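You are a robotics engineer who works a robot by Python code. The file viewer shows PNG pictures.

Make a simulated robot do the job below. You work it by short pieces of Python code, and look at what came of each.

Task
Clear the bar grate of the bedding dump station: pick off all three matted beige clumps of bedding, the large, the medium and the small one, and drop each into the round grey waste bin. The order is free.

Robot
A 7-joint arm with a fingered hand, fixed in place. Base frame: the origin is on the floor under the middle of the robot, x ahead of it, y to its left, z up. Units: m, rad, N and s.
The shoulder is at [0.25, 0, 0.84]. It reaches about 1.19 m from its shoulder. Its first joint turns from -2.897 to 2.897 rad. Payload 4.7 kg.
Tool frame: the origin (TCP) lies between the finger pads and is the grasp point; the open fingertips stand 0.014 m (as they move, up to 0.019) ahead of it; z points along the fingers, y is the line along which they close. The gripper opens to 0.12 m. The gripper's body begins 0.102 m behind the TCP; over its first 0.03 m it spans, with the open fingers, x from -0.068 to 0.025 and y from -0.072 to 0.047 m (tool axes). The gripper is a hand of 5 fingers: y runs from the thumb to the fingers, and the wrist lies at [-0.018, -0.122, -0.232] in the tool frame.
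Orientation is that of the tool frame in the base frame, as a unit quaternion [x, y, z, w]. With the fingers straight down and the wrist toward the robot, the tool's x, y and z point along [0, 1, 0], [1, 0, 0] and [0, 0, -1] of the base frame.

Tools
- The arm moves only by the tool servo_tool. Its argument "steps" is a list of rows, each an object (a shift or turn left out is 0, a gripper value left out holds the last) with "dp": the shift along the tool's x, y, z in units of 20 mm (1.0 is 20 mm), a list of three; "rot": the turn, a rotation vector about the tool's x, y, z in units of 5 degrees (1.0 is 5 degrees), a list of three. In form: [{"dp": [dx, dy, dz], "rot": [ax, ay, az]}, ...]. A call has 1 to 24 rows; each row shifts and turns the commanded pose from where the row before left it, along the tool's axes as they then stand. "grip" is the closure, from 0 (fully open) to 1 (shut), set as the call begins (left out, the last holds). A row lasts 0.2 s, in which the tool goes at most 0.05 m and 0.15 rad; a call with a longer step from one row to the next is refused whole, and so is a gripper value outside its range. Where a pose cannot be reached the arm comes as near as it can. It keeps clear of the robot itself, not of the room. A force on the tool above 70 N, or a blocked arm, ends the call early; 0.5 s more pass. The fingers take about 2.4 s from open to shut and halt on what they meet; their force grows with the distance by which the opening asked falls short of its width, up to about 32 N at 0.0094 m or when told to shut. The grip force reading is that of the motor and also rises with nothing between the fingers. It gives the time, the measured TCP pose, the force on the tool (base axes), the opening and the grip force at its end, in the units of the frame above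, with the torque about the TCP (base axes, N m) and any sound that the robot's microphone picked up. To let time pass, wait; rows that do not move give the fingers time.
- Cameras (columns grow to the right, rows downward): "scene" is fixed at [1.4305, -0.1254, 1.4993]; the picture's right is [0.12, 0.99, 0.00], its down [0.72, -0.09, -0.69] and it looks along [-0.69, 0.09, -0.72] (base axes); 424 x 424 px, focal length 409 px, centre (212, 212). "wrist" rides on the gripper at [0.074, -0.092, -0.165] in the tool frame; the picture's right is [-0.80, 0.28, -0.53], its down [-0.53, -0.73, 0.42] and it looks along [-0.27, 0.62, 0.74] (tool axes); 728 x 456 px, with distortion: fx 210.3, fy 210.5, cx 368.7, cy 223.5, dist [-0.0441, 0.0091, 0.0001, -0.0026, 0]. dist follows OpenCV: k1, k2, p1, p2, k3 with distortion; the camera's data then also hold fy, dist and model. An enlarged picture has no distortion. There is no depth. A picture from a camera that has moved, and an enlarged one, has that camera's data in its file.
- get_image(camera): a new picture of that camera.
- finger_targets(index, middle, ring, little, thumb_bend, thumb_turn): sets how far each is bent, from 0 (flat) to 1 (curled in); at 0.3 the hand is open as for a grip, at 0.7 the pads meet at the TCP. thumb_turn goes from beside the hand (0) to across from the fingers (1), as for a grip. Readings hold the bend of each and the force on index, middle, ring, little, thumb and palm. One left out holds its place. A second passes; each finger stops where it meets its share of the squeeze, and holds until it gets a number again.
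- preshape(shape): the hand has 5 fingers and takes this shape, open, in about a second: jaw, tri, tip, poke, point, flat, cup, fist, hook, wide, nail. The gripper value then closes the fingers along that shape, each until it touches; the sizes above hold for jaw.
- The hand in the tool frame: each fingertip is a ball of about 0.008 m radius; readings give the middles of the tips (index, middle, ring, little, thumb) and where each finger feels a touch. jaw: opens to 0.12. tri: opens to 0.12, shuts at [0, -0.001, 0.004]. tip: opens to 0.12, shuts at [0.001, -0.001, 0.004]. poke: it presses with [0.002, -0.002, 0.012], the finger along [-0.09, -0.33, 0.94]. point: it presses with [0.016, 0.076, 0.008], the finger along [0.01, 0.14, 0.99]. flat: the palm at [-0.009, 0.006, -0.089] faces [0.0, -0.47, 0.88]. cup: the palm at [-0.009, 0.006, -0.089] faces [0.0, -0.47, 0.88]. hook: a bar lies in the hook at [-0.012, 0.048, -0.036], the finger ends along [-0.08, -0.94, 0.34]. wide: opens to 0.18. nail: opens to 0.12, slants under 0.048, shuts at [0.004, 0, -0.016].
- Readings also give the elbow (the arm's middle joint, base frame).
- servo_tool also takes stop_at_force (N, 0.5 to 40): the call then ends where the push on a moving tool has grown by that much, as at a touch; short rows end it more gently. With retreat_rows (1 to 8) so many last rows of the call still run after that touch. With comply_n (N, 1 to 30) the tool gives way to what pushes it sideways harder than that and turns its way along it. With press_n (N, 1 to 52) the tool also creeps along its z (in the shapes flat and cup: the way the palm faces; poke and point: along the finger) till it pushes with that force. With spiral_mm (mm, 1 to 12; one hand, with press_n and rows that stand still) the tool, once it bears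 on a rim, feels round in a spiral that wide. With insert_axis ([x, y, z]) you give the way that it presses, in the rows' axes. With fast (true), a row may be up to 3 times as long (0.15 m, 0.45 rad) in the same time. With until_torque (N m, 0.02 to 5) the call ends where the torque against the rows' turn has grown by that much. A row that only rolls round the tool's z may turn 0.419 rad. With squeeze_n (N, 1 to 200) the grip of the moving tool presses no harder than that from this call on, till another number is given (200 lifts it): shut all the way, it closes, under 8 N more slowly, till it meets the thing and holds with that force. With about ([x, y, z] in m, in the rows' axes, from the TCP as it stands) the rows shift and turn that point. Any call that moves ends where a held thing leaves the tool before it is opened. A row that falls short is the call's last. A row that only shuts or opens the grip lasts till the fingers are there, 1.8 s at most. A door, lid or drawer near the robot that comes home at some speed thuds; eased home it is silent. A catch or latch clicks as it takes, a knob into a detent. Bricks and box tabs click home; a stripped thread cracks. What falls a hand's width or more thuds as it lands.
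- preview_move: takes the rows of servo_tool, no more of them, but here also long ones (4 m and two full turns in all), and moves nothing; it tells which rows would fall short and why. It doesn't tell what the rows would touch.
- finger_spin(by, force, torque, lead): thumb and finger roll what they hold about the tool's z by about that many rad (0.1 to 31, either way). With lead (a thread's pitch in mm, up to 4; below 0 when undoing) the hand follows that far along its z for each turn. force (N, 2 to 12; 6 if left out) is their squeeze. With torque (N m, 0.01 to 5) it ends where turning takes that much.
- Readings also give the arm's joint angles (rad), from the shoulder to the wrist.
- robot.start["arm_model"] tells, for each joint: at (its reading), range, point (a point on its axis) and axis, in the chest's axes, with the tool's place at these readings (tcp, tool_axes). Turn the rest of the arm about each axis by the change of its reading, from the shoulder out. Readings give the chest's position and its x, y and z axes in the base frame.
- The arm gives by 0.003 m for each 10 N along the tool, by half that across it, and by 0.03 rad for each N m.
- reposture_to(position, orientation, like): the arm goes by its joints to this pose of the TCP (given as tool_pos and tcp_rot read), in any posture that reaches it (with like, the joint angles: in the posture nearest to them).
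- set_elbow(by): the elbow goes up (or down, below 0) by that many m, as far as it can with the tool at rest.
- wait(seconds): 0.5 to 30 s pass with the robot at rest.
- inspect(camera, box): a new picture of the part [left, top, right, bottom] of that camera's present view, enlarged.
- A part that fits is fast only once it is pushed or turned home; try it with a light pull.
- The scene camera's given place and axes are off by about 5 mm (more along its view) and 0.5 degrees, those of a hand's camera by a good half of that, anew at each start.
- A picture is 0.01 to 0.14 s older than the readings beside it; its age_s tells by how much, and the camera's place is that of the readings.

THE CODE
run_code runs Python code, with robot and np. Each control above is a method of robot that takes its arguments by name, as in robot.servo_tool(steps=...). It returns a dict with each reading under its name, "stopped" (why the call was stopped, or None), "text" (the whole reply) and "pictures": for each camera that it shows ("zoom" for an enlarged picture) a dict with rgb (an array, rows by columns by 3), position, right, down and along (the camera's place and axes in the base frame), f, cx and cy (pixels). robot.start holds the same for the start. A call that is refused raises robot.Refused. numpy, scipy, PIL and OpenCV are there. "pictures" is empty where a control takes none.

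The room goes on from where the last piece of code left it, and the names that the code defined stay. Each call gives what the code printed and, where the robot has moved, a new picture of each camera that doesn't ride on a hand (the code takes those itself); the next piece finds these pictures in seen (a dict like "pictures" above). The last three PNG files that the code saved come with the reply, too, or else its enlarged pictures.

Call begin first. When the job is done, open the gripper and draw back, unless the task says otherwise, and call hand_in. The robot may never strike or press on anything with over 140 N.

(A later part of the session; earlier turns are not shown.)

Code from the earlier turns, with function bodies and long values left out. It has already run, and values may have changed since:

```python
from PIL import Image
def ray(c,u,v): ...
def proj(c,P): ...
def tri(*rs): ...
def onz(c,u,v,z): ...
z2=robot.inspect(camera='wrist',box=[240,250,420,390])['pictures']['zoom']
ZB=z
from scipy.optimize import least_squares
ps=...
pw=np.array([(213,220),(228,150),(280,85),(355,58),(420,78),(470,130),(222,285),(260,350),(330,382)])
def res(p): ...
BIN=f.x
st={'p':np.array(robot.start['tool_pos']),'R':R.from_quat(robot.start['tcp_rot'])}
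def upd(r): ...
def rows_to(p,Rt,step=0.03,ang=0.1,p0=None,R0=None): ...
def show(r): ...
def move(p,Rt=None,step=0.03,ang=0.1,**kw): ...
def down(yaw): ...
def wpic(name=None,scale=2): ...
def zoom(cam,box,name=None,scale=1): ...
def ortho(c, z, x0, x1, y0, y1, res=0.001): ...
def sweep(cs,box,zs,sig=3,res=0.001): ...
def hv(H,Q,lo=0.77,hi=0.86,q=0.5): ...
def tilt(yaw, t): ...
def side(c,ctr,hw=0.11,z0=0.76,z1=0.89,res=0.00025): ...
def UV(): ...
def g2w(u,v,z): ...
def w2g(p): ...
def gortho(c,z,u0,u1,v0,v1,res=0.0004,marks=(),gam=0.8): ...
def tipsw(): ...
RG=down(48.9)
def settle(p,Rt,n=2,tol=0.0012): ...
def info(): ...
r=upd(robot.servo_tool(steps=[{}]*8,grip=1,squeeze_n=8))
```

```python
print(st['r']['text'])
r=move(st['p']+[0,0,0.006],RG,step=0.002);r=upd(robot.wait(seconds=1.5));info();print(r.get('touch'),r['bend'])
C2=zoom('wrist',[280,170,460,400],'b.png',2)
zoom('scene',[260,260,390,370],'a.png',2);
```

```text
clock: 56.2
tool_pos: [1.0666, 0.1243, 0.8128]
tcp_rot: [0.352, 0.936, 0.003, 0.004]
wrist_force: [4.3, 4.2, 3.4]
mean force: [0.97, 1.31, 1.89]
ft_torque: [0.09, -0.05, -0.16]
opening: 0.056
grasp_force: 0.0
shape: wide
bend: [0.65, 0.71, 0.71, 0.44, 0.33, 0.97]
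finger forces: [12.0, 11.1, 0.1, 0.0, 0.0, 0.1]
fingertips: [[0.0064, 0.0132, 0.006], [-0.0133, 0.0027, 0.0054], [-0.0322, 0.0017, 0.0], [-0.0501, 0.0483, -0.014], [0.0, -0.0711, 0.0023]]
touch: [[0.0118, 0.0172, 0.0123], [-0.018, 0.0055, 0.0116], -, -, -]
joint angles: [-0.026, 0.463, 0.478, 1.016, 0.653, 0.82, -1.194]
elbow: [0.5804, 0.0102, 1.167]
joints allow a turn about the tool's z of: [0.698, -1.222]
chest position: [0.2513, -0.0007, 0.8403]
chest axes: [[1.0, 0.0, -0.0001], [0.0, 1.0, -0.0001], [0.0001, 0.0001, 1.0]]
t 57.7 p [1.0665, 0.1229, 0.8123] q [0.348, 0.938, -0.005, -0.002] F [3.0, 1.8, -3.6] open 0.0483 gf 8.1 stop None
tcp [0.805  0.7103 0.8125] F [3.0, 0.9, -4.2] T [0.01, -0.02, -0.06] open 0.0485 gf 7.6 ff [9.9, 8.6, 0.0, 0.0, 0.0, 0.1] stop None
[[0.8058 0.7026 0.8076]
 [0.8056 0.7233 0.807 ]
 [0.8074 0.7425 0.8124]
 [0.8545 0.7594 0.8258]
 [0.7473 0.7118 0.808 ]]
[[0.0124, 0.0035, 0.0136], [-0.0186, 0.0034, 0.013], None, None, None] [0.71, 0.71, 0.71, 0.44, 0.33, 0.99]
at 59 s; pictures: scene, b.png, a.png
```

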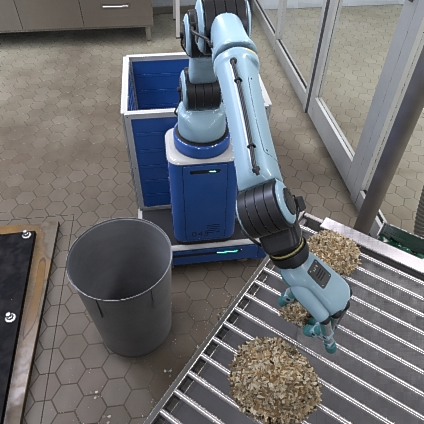

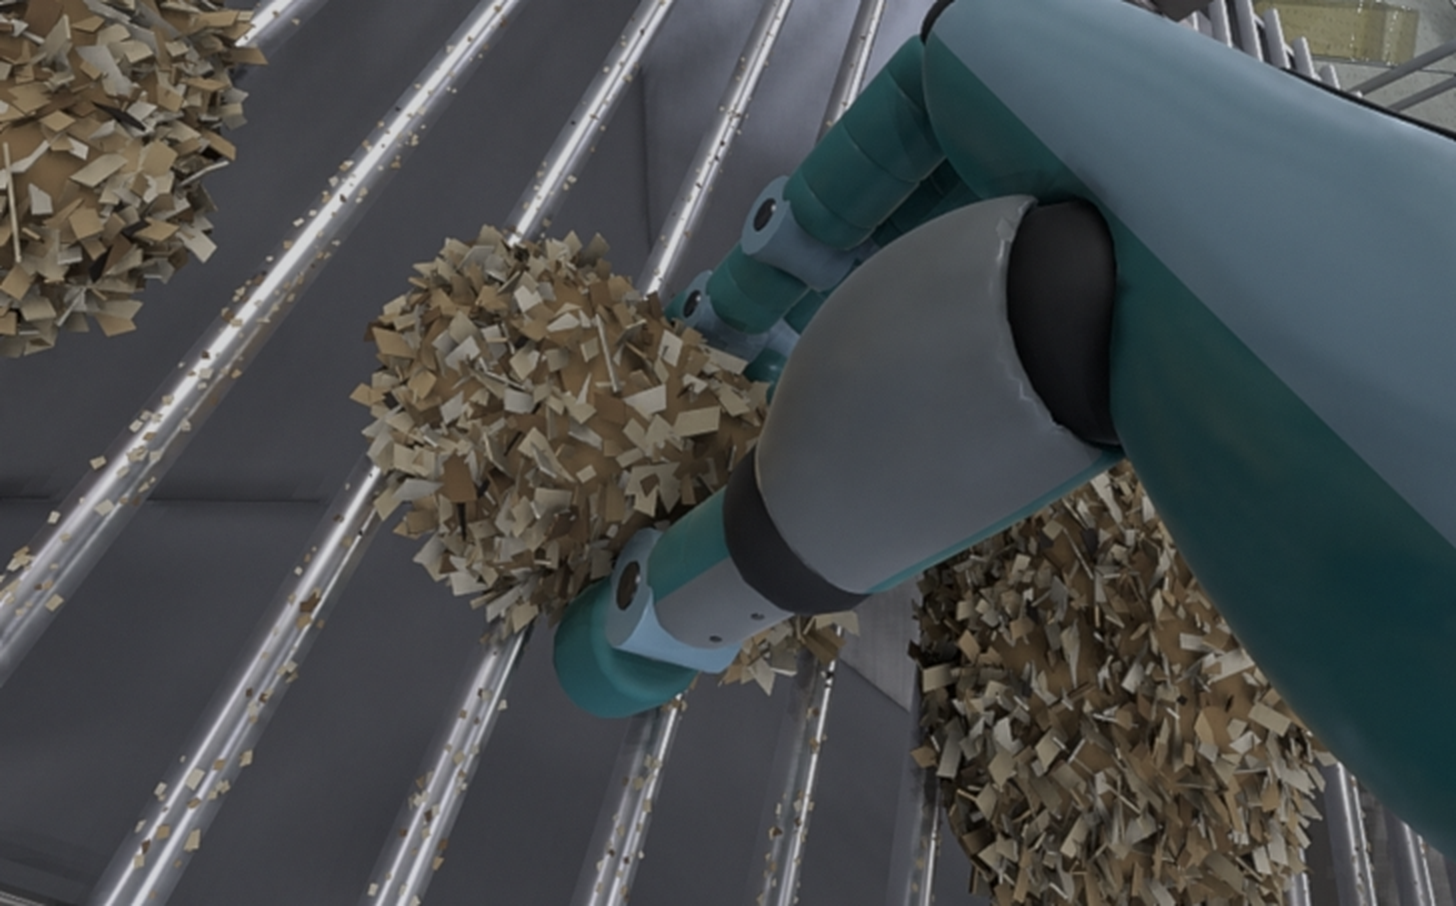

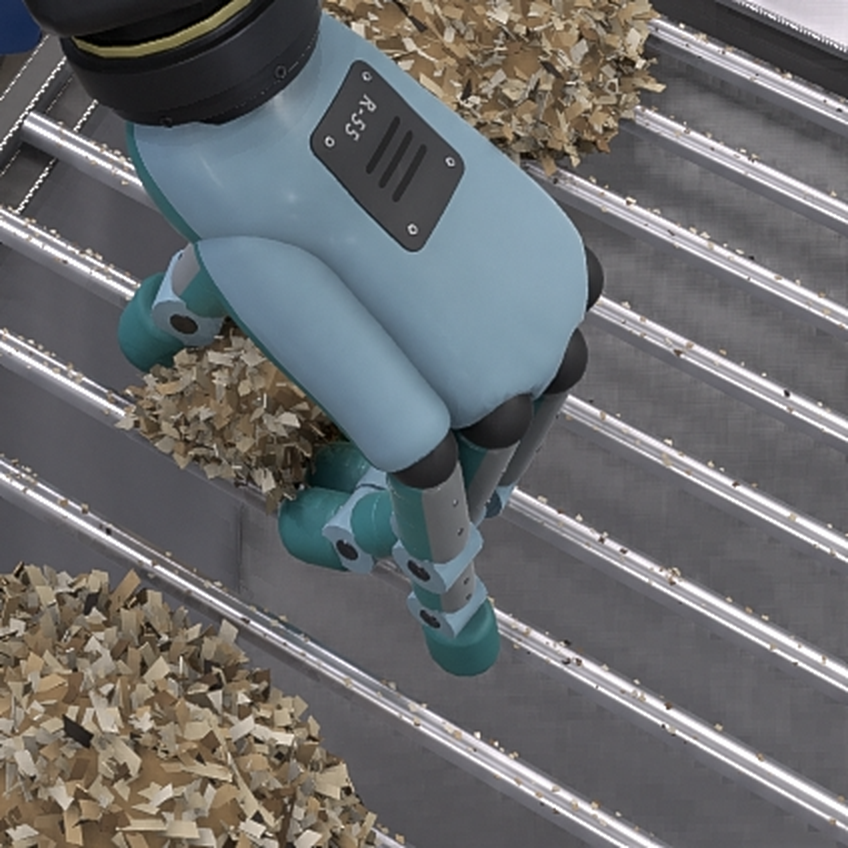

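```python
for k in range(3):
    r=upd(robot.servo_tool(steps=[{'dp':[0,0,-0.1]}]*3));info();print(r.get('touch'),r['bend'])
    if np.linalg.norm(r['wrist_force'])>20: break
r=upd(robot.wait(seconds=1));info()
C2=zoom('wrist',[280,170,460,400],'b.png',2)
zoom('scene',[260,260,390,370],'a.png',2);
```

```text
tcp [0.804  0.7104 0.8231] F [-1.1, -0.5, -0.5] T [0.03, 0.01, 0.0] open 0.0478 gf 7.7 ff [0.0, 0.1, 0.0, 0.0, 0.0, 0.1] stop None
[[0.8033 0.703  0.8198]
 [0.804  0.7228 0.8201]
 [0.8065 0.7425 0.8231]
 [0.8537 0.7593 0.8366]
 [0.7464 0.712  0.8184]]
None [0.71, 0.72, 0.71, 0.44, 0.33, 0.99]
tcp [0.8043 0.7103 0.8293] F [0.2, -0.2, 0.5] T [0.01, 0.01, 0.02] open 0.0478 gf 7.8 ff [0.1, 0.0, 0.0, 0.1, 0.0, 0.0] stop None
[[0.8036 0.7029 0.826 ]
 [0.8042 0.7227 0.8263]
 [0.8067 0.7424 0.8293]
 [0.8538 0.7592 0.843 ]
 [0.7466 0.7119 0.8245]]
None [0.71, 0.72, 0.71, 0.44, 0.33, 0.99]
tcp [0.8047 0.7102 0.8354] F [-0.1, 0.3, -0.5] T [-0.04, 0.01, 0.01] open 0.0478 gf 7.8 ff [0.1, 0.0, 0.1, 0.0, 0.0, 0.1] stop None
[[0.804  0.7028 0.8321]
 [0.8047 0.7226 0.8324]
 [0.8072 0.7423 0.8354]
 [0.8543 0.7591 0.8491]
 [0.7471 0.7118 0.8306]]
None [0.71, 0.72, 0.71, 0.44, 0.33, 0.99]
tcp [0.8047 0.7102 0.8353] F [0.1, 0.3, -0.1] T [-0.01, 0.02, 0.0] open 0.0478 gf 7.9 ff [0.0, 0.0, 0.0, 0.0, 0.0, 0.0] stop None
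[[0.804  0.7028 0.832 ]
 [0.8047 0.7226 0.8323]
 [0.8072 0.7423 0.8353]
 [0.8543 0.7591 0.8488]
 [0.7471 0.7118 0.8306]]
at 63 s; pictures: scene, b.png, a.png
```

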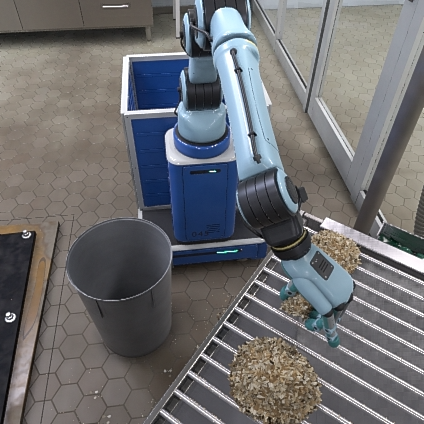

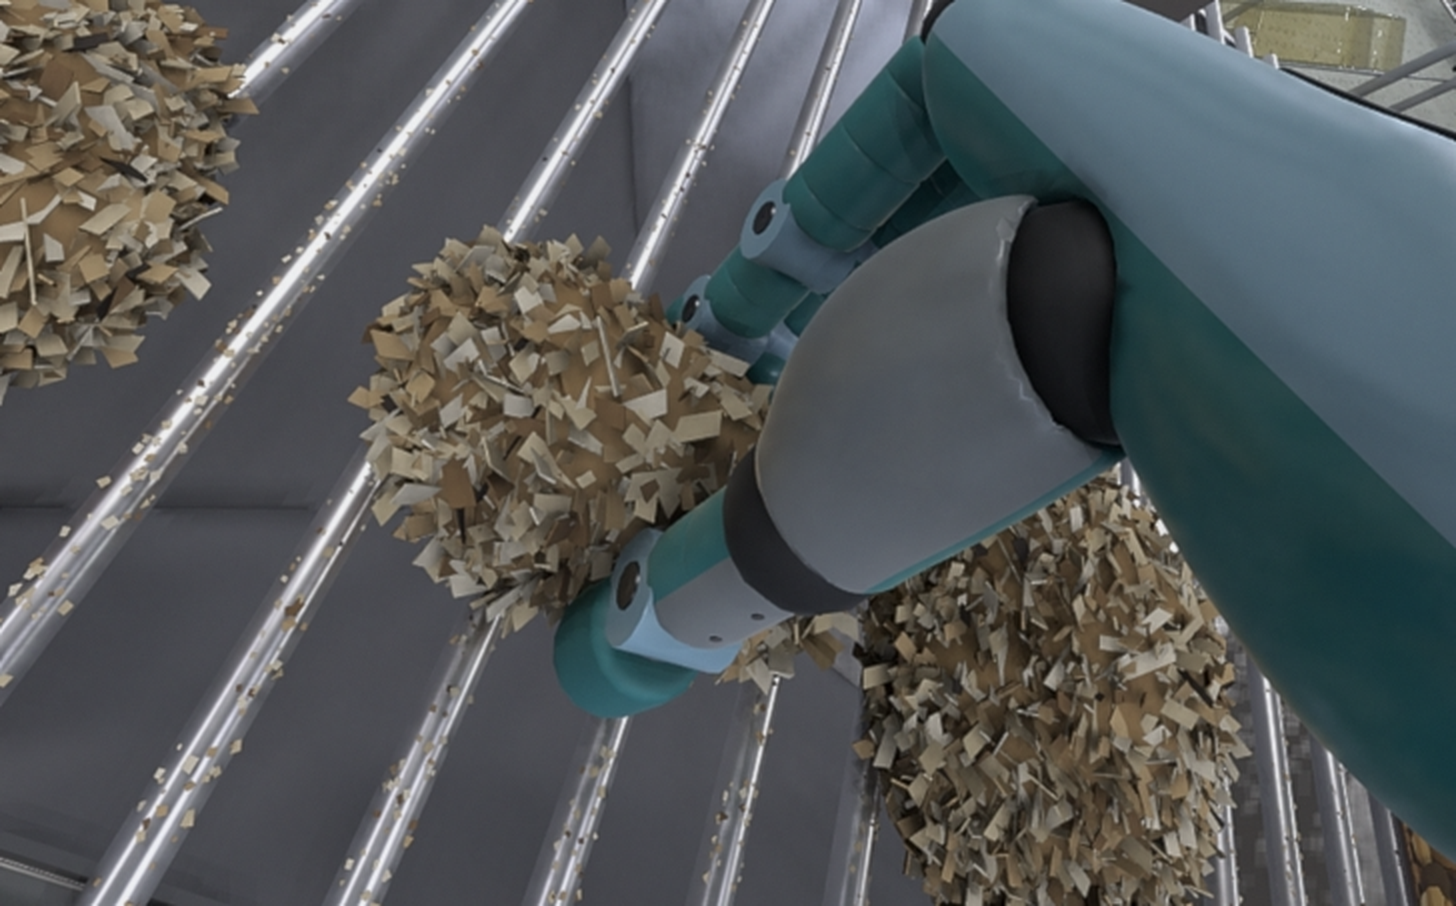

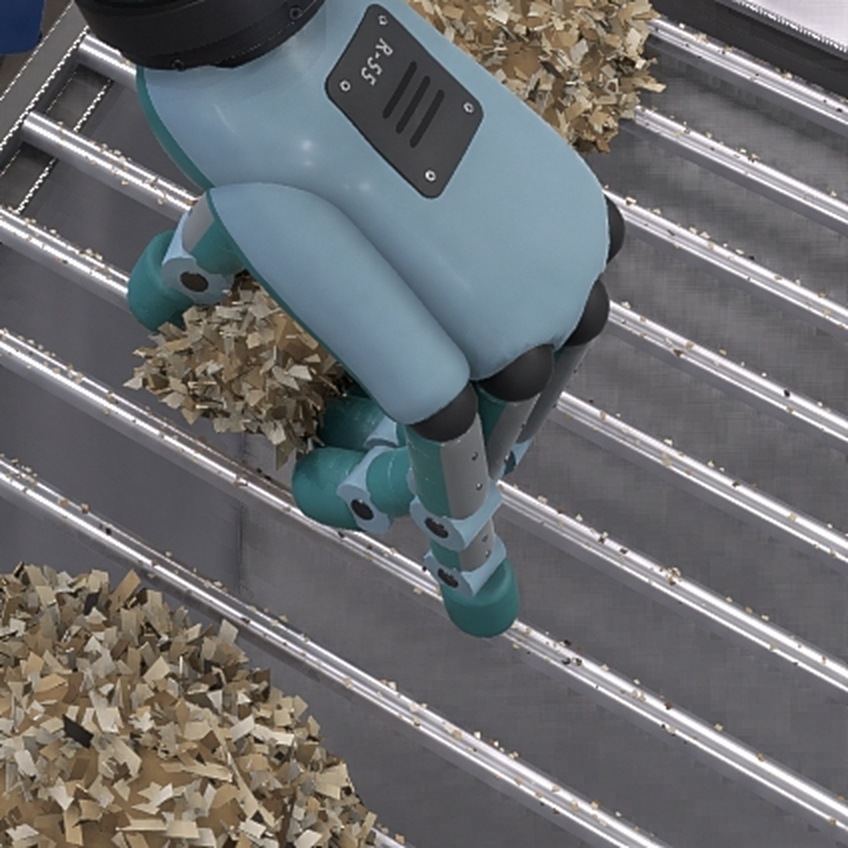

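```python
move([st['p'][0],st['p'][1],0.91],RG,step=0.012)
RB=down(20)
pb=np.array([0.578,-0.318,0.91])+RB.apply([0,0.025,0])
pl=pb.copy();pl[2]=0.48
rows=rows_to(pb,RB,0.07,0.2)+rows_to(pl,RB,0.07,0.2,pb,RB)
t=robot.preview_move(steps=rows)['text'];print(t)
if 'every row is in reach' in t:
    move(pb,RB,step=0.028);print(st['r']['joint angles'])
    wpic('a.png',1)
```

```text
t 64.7 p [1.0674, 0.1231, 0.9097] q [0.351, 0.936, 0.001, -0.002] F [0.2, -0.3, 0.3] open 0.0478 gf 8.1 stop None
every row is in reach
fingertips at the last pose, as now bent (base frame): [[0.597, -0.303, 0.477], [0.603, -0.322, 0.476], [0.612, -0.339, 0.48], [0.663, -0.341, 0.494], [0.545, -0.329, 0.475]]
t 69.9 p [0.5995, -0.3065, 0.9129] q [0.575, 0.818, 0.0, 0.003] F [0.2, -0.1, -0.7] open 0.0478 gf 8.1 stop None
[0.991, -0.354, 0.648, 1.719, 0.731, 1.082, -1.681]
at 70 s; pictures: scene, a.png
```

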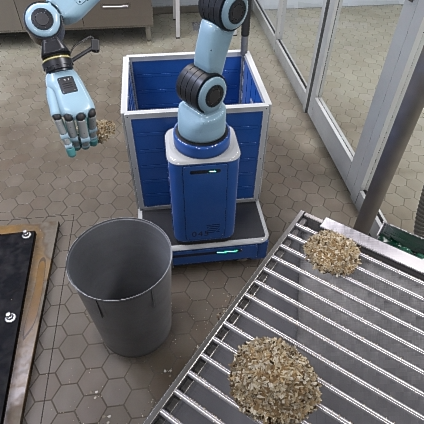

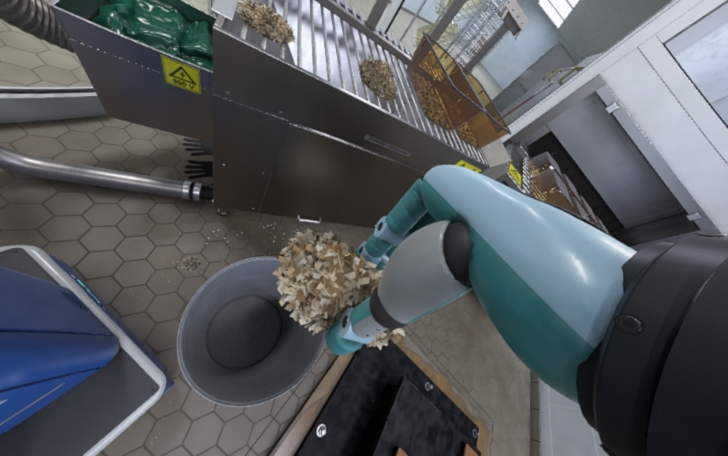

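```python
W7=wpic()
pw7=[(177,345),(190,302),(222,270),(262,257),(186,380),(210,400),(240,406),(280,394),(310,371)]
def res(p):
    out=[]
    for c,pp in ((ZB,ps),(z2,pw),(W7,pw7)):
        for u,v in pp:
            q=onz(c,u,v,p[2]); out.append(np.hypot(q[0]-p[0],q[1]-p[1])-p[3])
    return out
f=least_squares(res,BIN);print(f.x,np.std(f.fun));BIN=f.x
pl=np.array([BIN[0],BIN[1],0.47])+RB.apply([0,0.02,0])
move(pl,RB,step=0.025);upd(robot.wait(seconds=0.5));print(st['r']['joint angles'],st['r']['elbow'])
wpic('a.png',1);
```

```text
[ 0.5799 -0.3134  0.4374  0.1715] 0.006478315387224427
t 74.1 p [0.5955, -0.308, 0.4672] q [0.575, 0.818, 0.0, -0.003] F [-0.1, 0.0, -0.3] open 0.0478 gf 7.9 stop None
[0.995, 0.014, 1.346, 1.442, 1.333, 0.644, -2.564] [0.3852, -0.2082, 1.0942]
at 75 s; pictures: scene, a.png
```

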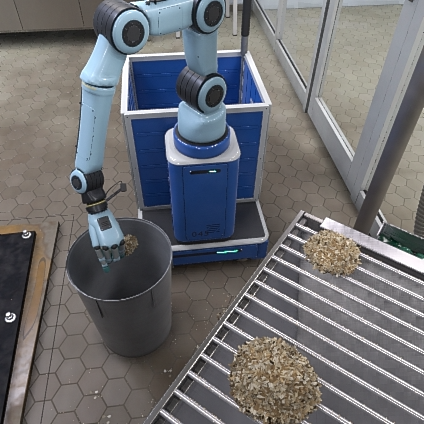

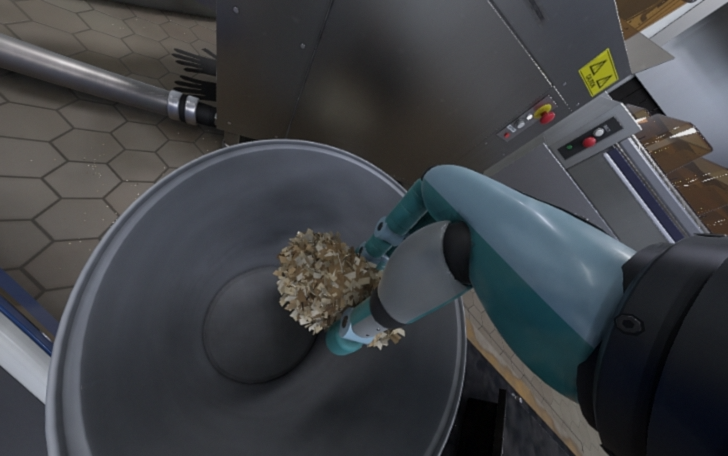

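```python
move([pl[0],pl[1],0.42],RB,step=0.015)
r=upd(robot.servo_tool(steps=[{}]*4,grip=0.15));print(r['text'])
upd(robot.wait(seconds=1));wpic('a.png',1);
```

```text
t 75.9 p [0.599, -0.3049, 0.4197] q [0.574, 0.819, 0.001, -0.001] F [-0.1, -0.4, 0.0] open 0.0478 gf 8.6 stop None
clock: 77.4
tool_pos: [0.5988, -0.3048, 0.4199]
tcp_rot: [0.574, 0.819, 0.001, 0.0]
wrist_force: [0.0, -0.4, 0.7]
mean force: [0.11, 0.06, -0.08]
ft_torque: [0.02, 0.01, 0.02]
opening: 0.1521
grasp_force: 0.1
shape: wide
bend: [0.22, 0.23, 0.21, 0.14, 0.0, 1.0]
finger forces: [0.0, 0.0, 0.0, 0.1, 0.0, 0.0]
fingertips: [[0.0069, 0.0848, -0.0062], [-0.0134, 0.0848, -0.0062], [-0.0317, 0.0846, -0.0093], [-0.0506, 0.0813, -0.0324], [-0.0007, -0.0858, -0.0072]]
joint angles: [0.99, 0.091, 1.424, 1.33, 1.4, 0.639, -2.642]
elbow: [0.3979, -0.2233, 1.0544]
joints allow a turn about the tool's z of: [0.873, -1.745]
chest position: [0.2513, -0.0009, 0.8403]
chest axes: [[1.0, 0.0, -0.0001], [0.0, 1.0, 0.0001], [0.0001, -0.0001, 1.0]]
at 78 s; pictures: scene, a.png
```

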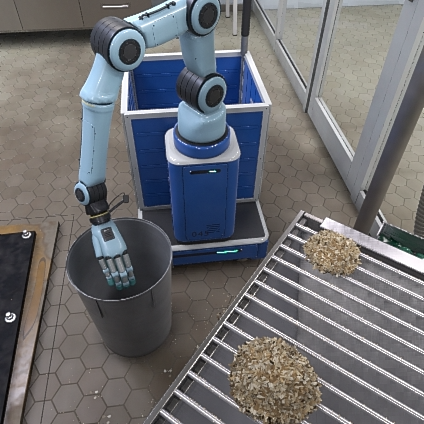

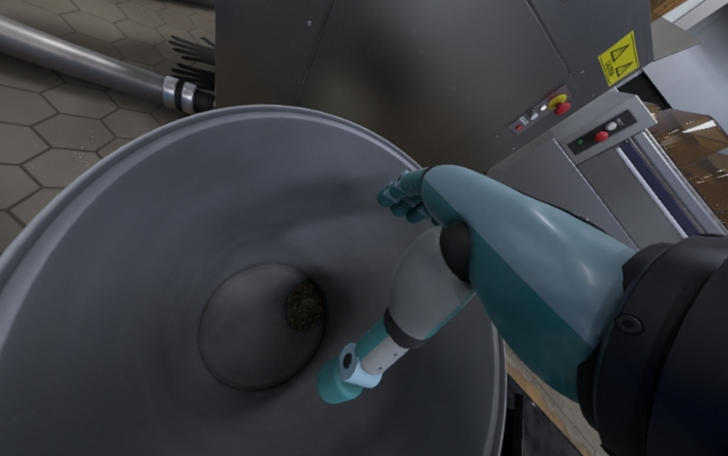

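```python
move([pl[0],pl[1],0.93],RB,step=0.035)
p=g2w(0.775,0.533,0.93);move(p,RG,step=0.035)
upd(robot.servo_tool(steps=[{}],grip=0.2))
p=g2w(0.775,0.533,0.86);move(p,RG,step=0.015);settle(p,RG);info();print(st['r']['joint angles'])
C2=zoom('wrist',[230,160,470,420],'b.png',1)
Image.fromarray(gortho(C2,0.80,0.65,0.89,0.42,0.66,0.0003,w2g(tipsw()))).save('a.png')
```

```text
t 82.0 p [0.599, -0.3087, 0.9305] q [0.573, 0.819, 0.001, 0.0] F [-0.3, -0.3, 0.3] open 0.1521 gf 0.0 stop None
t 86.1 p [0.9143, 0.2188, 0.9305] q [0.352, 0.936, -0.001, -0.001] F [0.0, -0.3, 0.2] open 0.1521 gf 0.1 stop None
t 88.9 p [0.9146, 0.2199, 0.8598] q [0.351, 0.936, -0.004, -0.001] F [-1.0, 0.9, 1.3] open 0.144 gf 0.1 stop None
at [0.7741 0.5312 0.8612] rot err [-0.1877 -0.1743 -0.1354]
tcp [0.7741 0.5312 0.8612] F [-0.3, -0.5, 0.7] T [0.0, 0.0, -0.02] open 0.144 gf 0.1 ff [0.0, 0.1, 0.0, 0.0, 0.0, 0.0] stop None
[[0.8539 0.5226 0.865 ]
 [0.8538 0.5422 0.8634]
 [0.8552 0.5615 0.8691]
 [0.8501 0.5793 0.888 ]
 [0.6929 0.5333 0.8652]]
[-0.19, 0.063, 0.609, 1.363, 0.641, 0.668, -1.086]
at 91 s; pictures: scene, b.png, a.png
```

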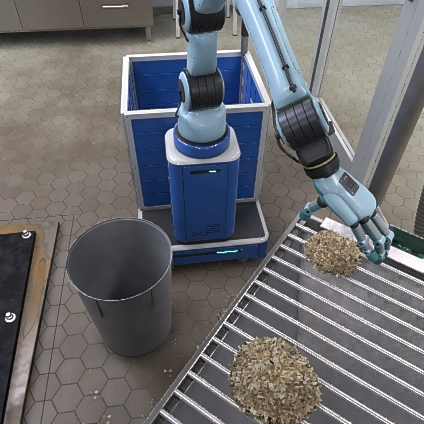

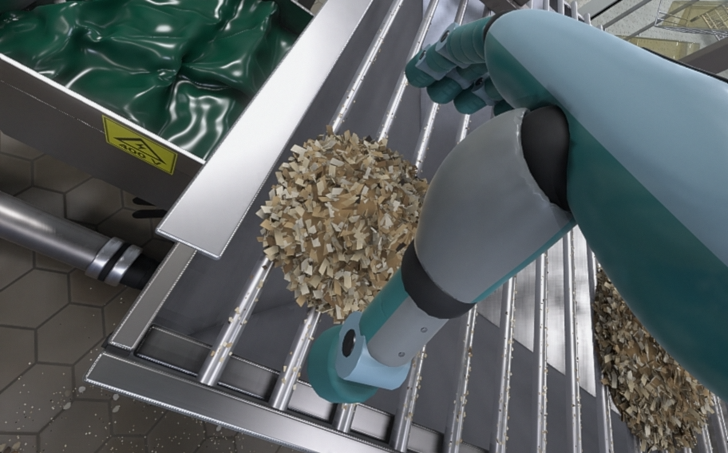

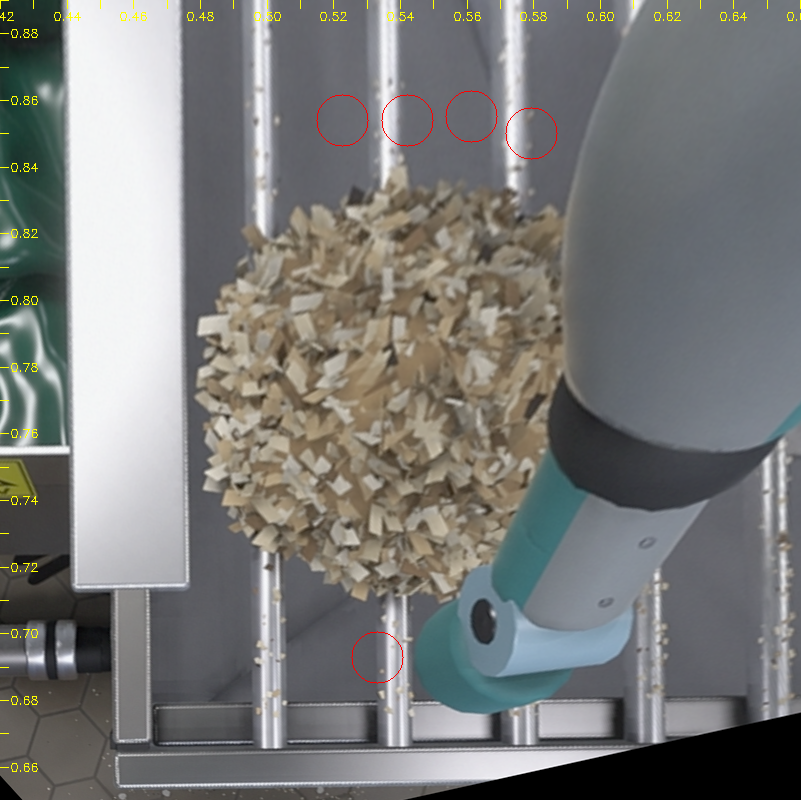

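```python
p=g2w(0.773,0.533,0.8165);r=move(p,RG,step=0.004,stop_at_force=4)
if not r['stopped']: settle(p,RG,tol=0.0009)
info()
r=upd(robot.servo_tool(steps=[{}]*8,grip=1,squeeze_n=8));info();print(r.get('touch'),r['bend'])
r=upd(robot.wait(seconds=1.5));info()
C2=zoom('wrist',[260,170,460,400],'b.png',1)
zoom('scene',[280,190,400,300],'a.png',2);
```

```text
t 94.0 p [0.9149, 0.219, 0.8166] q [0.351, 0.936, 0.001, -0.001] F [-0.5, 0.5, -0.3] open 0.144 gf 0.1 stop None
at [0.7731 0.5328 0.8183] rot err [-0.1877 -0.1744  0.1194]
tcp [0.7731 0.5328 0.8183] F [0.0, 0.2, 0.6] T [0.0, -0.01, 0.0] open 0.144 gf 0.0 ff [0.1, 0.0, 0.0, 0.0, 0.0, 0.0] stop None
[[0.8529 0.5246 0.8221]
 [0.8527 0.5442 0.8205]
 [0.8541 0.5634 0.8262]
 [0.8488 0.5813 0.8451]
 [0.6919 0.5346 0.8223]]
tcp [0.773  0.5328 0.8182] F [-0.8, 0.4, -0.7] T [-0.03, 0.01, 0.0] open 0.0802 gf 0.0 ff [0.0, 0.0, 0.1, 0.0, 0.0, 0.0] stop None
[[0.8338 0.5245 0.8121]
 [0.8095 0.5465 0.8135]
 [0.8038 0.5655 0.8171]
 [0.823  0.5825 0.8329]
 [0.7266 0.5339 0.8145]]
None [0.33, 0.51, 0.56, 0.44, 0.44, 0.99]
tcp [0.773  0.5328 0.8182] F [-0.3, 0.2, 0.3] T [0.03, 0.01, 0.0] open 0.07 gf 0.0 ff [0.0, 0.0, 0.1, 0.0, 0.0, 0.0] stop None
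[[0.8338 0.5245 0.8121]
 [0.7883 0.5458 0.8121]
 [0.7828 0.5655 0.8177]
 [0.8225 0.5834 0.8327]
 [0.7224 0.5322 0.8138]]
at 102 s; pictures: scene, b.png, a.png
```

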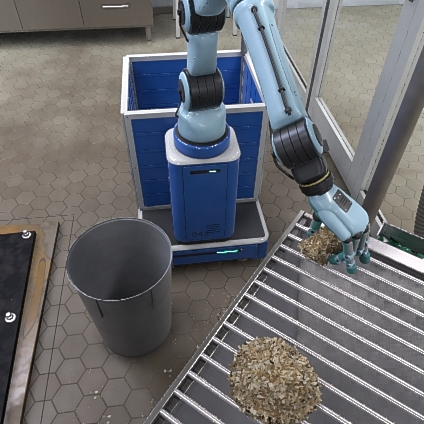

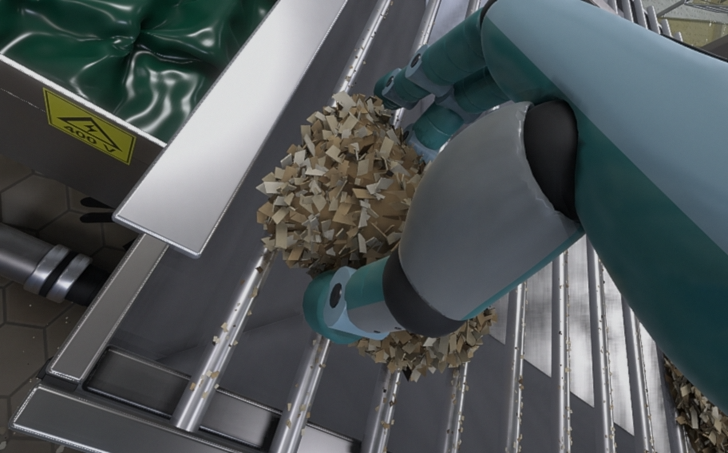

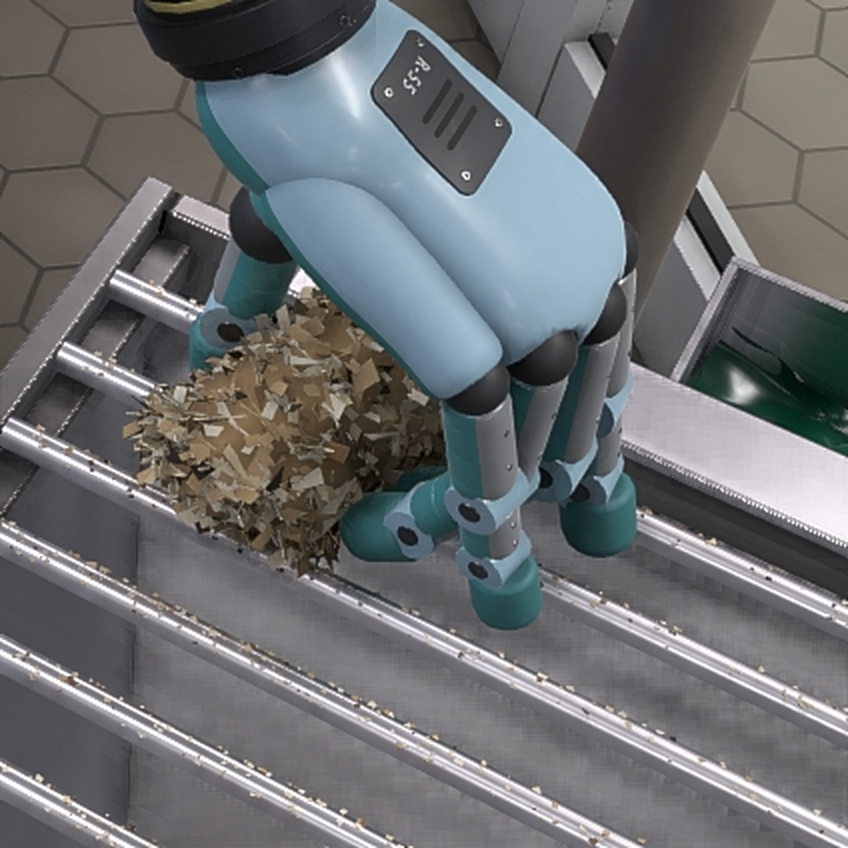

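```python
for k in range(5):
    r=upd(robot.wait(seconds=1.5));print(r['opening'],r['grasp_force'],r['bend'],r['finger forces'])
    if r['grasp_force']>7: break
info()
C2=zoom('wrist',[260,170,460,400],'b.png',1)
zoom('scene',[280,190,400,300],'a.png',2);
```

```text
0.0379 7.9 [0.44, 0.71, 0.65, 0.44, 0.56, 1.0] [0.0, 0.0, 0.0, 0.0, 0.0, 0.0]
tcp [0.773  0.5328 0.8182] F [-0.7, -0.6, 0.5] T [0.03, 0.01, -0.01] open 0.0379 gf 7.9 ff [0.0, 0.0, 0.0, 0.0, 0.0, 0.0] stop None
[[0.8196 0.5258 0.8136]
 [0.7749 0.5467 0.8137]
 [0.7906 0.565  0.8182]
 [0.8225 0.5834 0.8327]
 [0.7464 0.5312 0.8149]]
at 104 s; pictures: scene, b.png, a.png
```

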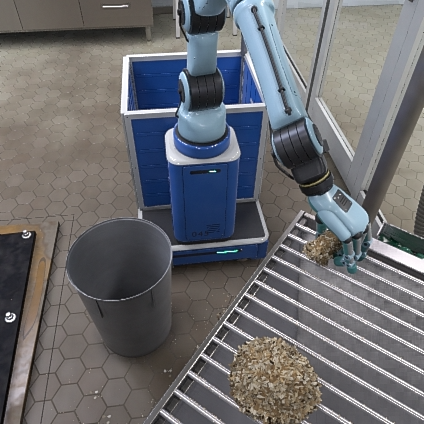

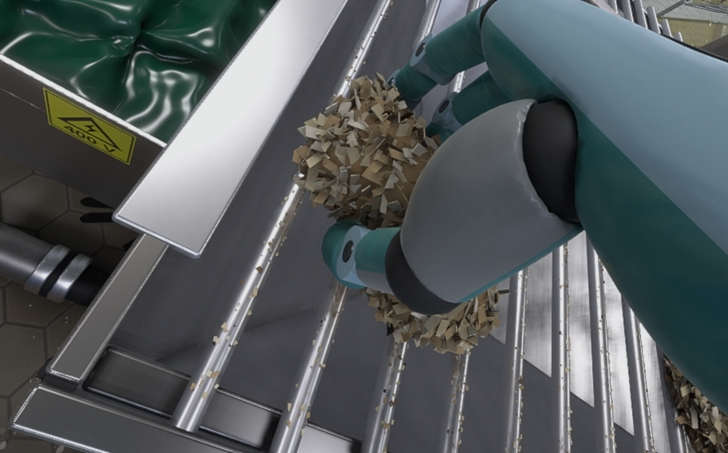

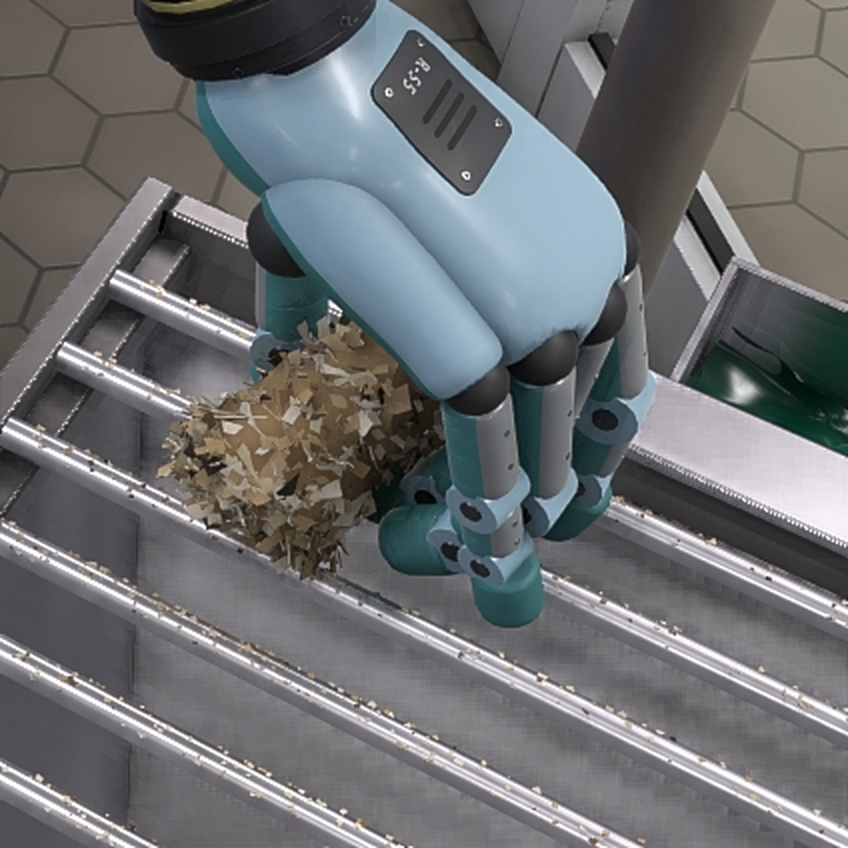

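```python
move(st['p']+[0,0,0.03],RG,step=0.005);move(st['p']+[0,0,0.05],RG,step=0.01)
r=upd(robot.wait(seconds=1));info()
C2=zoom('wrist',[260,170,460,400],'b.png',1)
zoom('scene',[280,160,400,290],'a.png',2);
```

```text
t 106.6 p [0.9121, 0.2179, 0.8475] q [0.351, 0.937, 0.002, -0.002] F [0.0, 0.1, -0.4] open 0.0356 gf 7.7 stop None
t 108.3 p [0.9129, 0.218, 0.8959] q [0.351, 0.936, -0.002, 0.005] F [0.7, 0.2, 0.5] open 0.0356 gf 7.7 stop None
tcp [0.7727 0.5325 0.8957] F [0.2, -0.5, 0.3] T [0.02, 0.02, -0.03] open 0.0356 gf 8.1 ff [0.1, 0.1, 0.1, 0.0, 0.0, 0.0] stop None
[[0.8187 0.526  0.8909]
 [0.7746 0.5465 0.8914]
 [0.7898 0.5648 0.8961]
 [0.8224 0.5829 0.9104]
 [0.7477 0.5314 0.8942]]
at 109 s; pictures: scene, b.png, a.png
```

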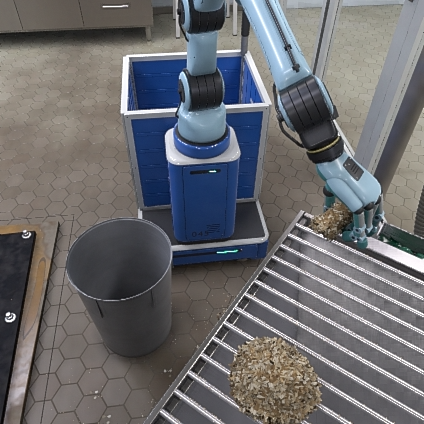

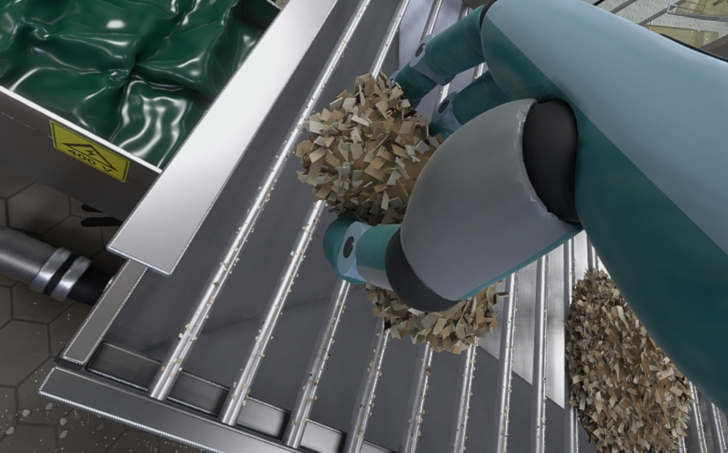

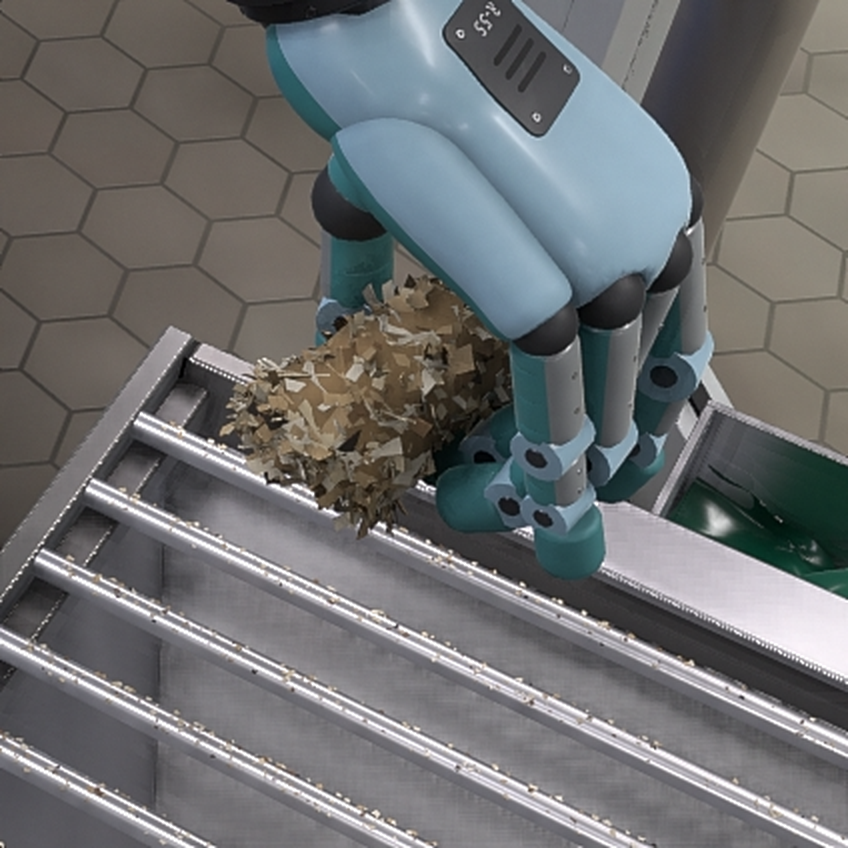

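```python
def carry():
    pb=np.array([BIN[0],BIN[1],0.90])
    r=move(pb,RB,step=0.028)
    if r['stopped'] or r['grasp_force']<4: print('check');return
    move([BIN[0],BIN[1],0.48],RB,step=0.025);print(st['r']['joint angles'])
    wpic('a.png',1)
carry()
```

```text
t 114.4 p [0.5796, -0.3137, 0.8977] q [0.572, 0.82, 0.002, -0.003] F [0.2, -0.1, 0.4] open 0.0356 gf 7.5 stop None
t 118.3 p [0.5797, -0.3119, 0.4796] q [0.576, 0.818, 0.001, -0.001] F [-0.5, 0.3, 0.1] open 0.0356 gf 8.6 stop None
[1.033, -0.005, 1.321, 1.482, 1.302, 0.658, -2.567]
at 118 s; pictures: scene, a.png
```

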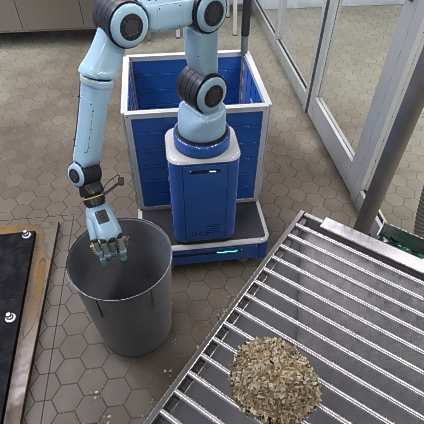

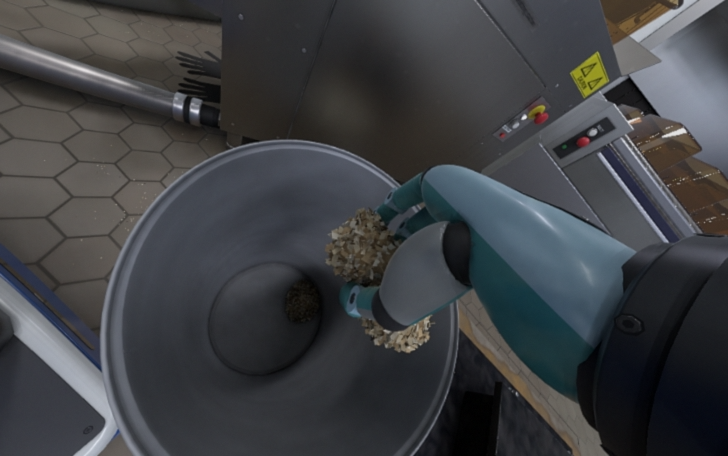

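```python
move([BIN[0],BIN[1],0.42],RB,step=0.015)
r=upd(robot.servo_tool(steps=[{}]*4,grip=0.1));show(r)
upd(robot.wait(seconds=1.5));wpic('a.png',1)
move([BIN[0],BIN[1],0.95],RB,step=0.035)
p=g2w(0.803,0.858,0.95);p2=g2w(0.803,0.858,0.81)
print(robot.preview_move(steps=rows_to(p,RG,0.07,0.2)+rows_to(p2,RG,0.05,0.2,p,RG))['text'])
```

```text
t 119.6 p [0.5799, -0.3161, 0.4184] q [0.576, 0.818, 0.001, 0.0] F [0.1, -0.3, 0.0] open 0.0356 gf 8.6 stop None
t 121.1 p [0.58, -0.3161, 0.4181] q [0.571, 0.821, 0.0, 0.0] F [-0.6, -0.2, 0.7] open 0.1619 gf 0.0 stop None
t 126.4 p [0.5799, -0.3104, 0.9513] q [0.575, 0.818, -0.003, 0.002] F [-0.1, 0.3, 0.5] open 0.1619 gf 0.0 stop None
every row is in reach
fingertips at the last pose, as now bent (base frame): [[1.228, 0.095, 0.823], [1.243, 0.082, 0.822], [1.259, 0.069, 0.826], [1.27, 0.053, 0.848], [1.115, -0.045, 0.821]]
at 126 s; pictures: scene, a.png
```

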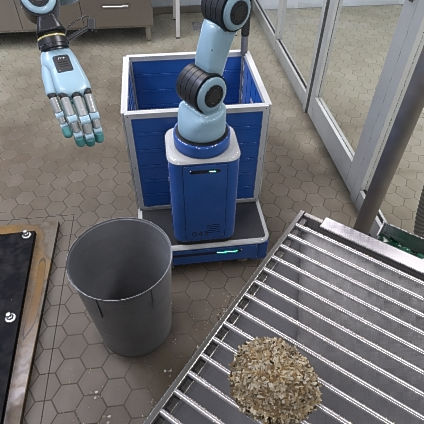

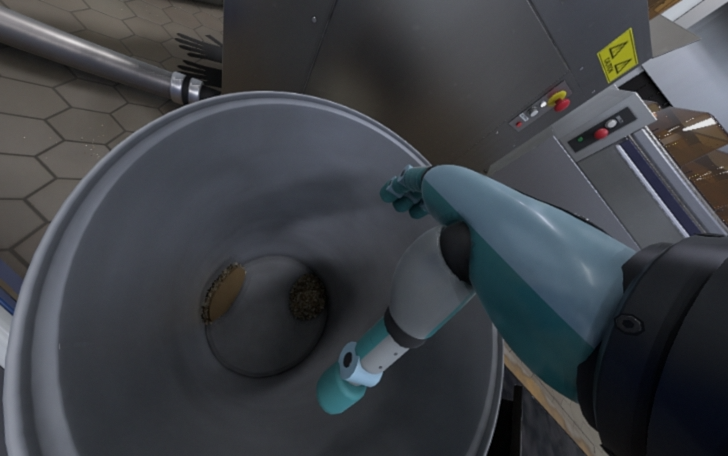

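```python
move(p,RG,step=0.035,grip=0.0)
p=g2w(0.802,0.858,0.885);move(p,RG,step=0.012);settle(p,RG);info();print(st['r']['joint angles'])
C2=zoom('wrist',[230,160,470,420],'b.png',1)
Image.fromarray(gortho(C2,0.805,0.68,0.92,0.74,0.98,0.0003,w2g(tipsw()))).save('a.png')
```

```text
t 131.6 p [1.1728, 0.0232, 0.9516] q [0.35, 0.937, 0.002, 0.0] F [-0.2, -1.3, -0.8] open 0.1797 gf 0.0 stop None
t 133.4 p [1.1767, 0.0218, 0.8861] q [0.35, 0.937, 0.003, -0.001] F [0.3, 0.4, -0.3] open 0.1797 gf 0.1 stop None
at [0.8015 0.8582 0.8849] rot err [0.4827 0.3085 0.4814]
tcp [0.8015 0.8582 0.8849] F [0.2, 0.6, 0.2] T [0.01, -0.01, 0.0] open 0.1797 gf 0.0 ff [0.0, 0.0, 0.0, 0.0, 0.0, 0.0] stop None
[[0.8993 0.8509 0.9024]
 [0.9004 0.8715 0.903 ]
 [0.9015 0.891  0.9069]
 [0.8946 0.9128 0.9306]
 [0.7016 0.8587 0.9048]]
[0.094, 0.974, 0.028, 0.56, 0.538, 1.223, -1.033]
at 136 s; pictures: scene, b.png, a.png
```

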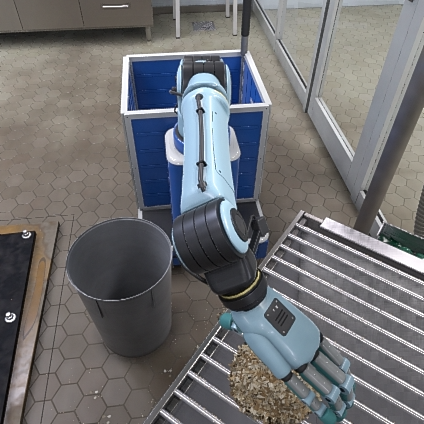

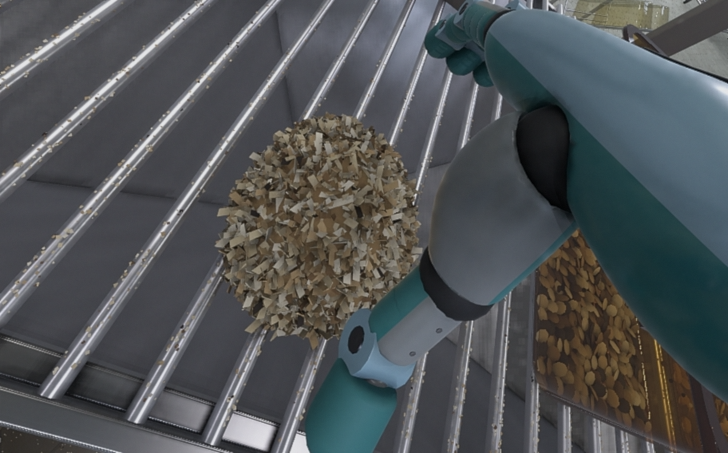

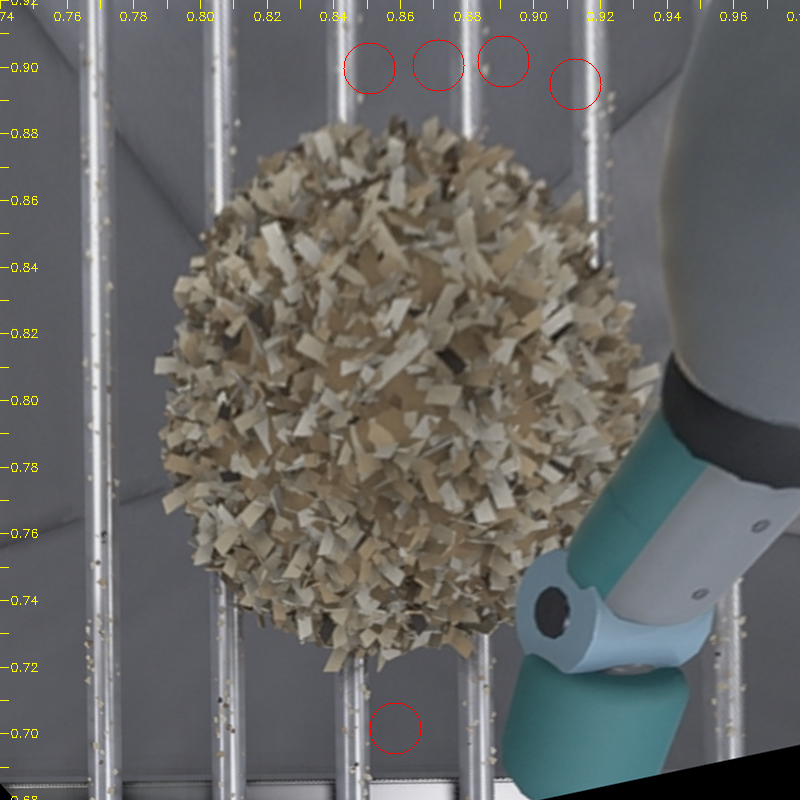

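```python
p=g2w(0.801,0.857,0.8175);r=move(p,RG,step=0.004,stop_at_force=4)
if not r['stopped']: settle(p,RG,tol=0.0011)
info()
if not r['stopped']:
    r=upd(robot.servo_tool(steps=[{}]*8,grip=1,squeeze_n=8));print(r['opening'],r['grasp_force'],r['bend'],r['finger forces'])
    for k in range(8):
        r=upd(robot.wait(seconds=1.5));print(r['opening'],r['grasp_force'],r['bend'],r['finger forces'])
        if r['grasp_force']>7: break
    info()
C2=zoom('wrist',[240,150,480,420],'b.png',1)
zoom('scene',[200,280,370,424],'a.png',2);
```

```text
t 139.6 p [1.1711, 0.0226, 0.8183] q [0.349, 0.937, -0.002, -0.001] F [-0.2, 0.6, -0.1] open 0.1797 gf 0.1 stop None
at [0.8031 0.856  0.8166] rot err [-0.2146  0.0804  0.4814]
tcp [0.8031 0.856  0.8166] F [0.4, -0.1, 0.8] T [0.03, -0.03, -0.01] open 0.1797 gf 0.0 ff [0.0, 0.0, 0.0, 0.0, 0.1, 0.0] stop None
[[0.9006 0.8486 0.8353]
 [0.9017 0.8692 0.8359]
 [0.9027 0.8887 0.8399]
 [0.8956 0.9104 0.8637]
 [0.7029 0.8565 0.8353]]
0.0792 0.0 [0.48, 0.47, 0.5, 0.28, 0.4, 0.98] [0.0, 0.1, 0.1, 0.0, 0.0, 0.0]
0.0647 0.0 [0.6, 0.6, 0.63, 0.28, 0.36, 0.98] [0.0, 0.1, 0.0, 0.1, 0.0, 0.0]
0.0482 7.5 [0.71, 0.71, 0.71, 0.3, 0.37, 0.99] [0.0, 0.0, 0.0, 0.0, 0.1, 0.1]
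tcp [0.8029 0.856  0.8165] F [0.2, -0.4, -0.6] T [0.01, 0.01, 0.01] open 0.0482 gf 7.5 ff [0.0, 0.0, 0.0, 0.0, 0.1, 0.1] stop None
[[0.8093 0.8495 0.8134]
 [0.8061 0.8683 0.8128]
 [0.8057 0.8885 0.8153]
 [0.8712 0.9059 0.8392]
 [0.7442 0.856  0.8125]]
at 149 s; pictures: scene, b.png, a.png
```

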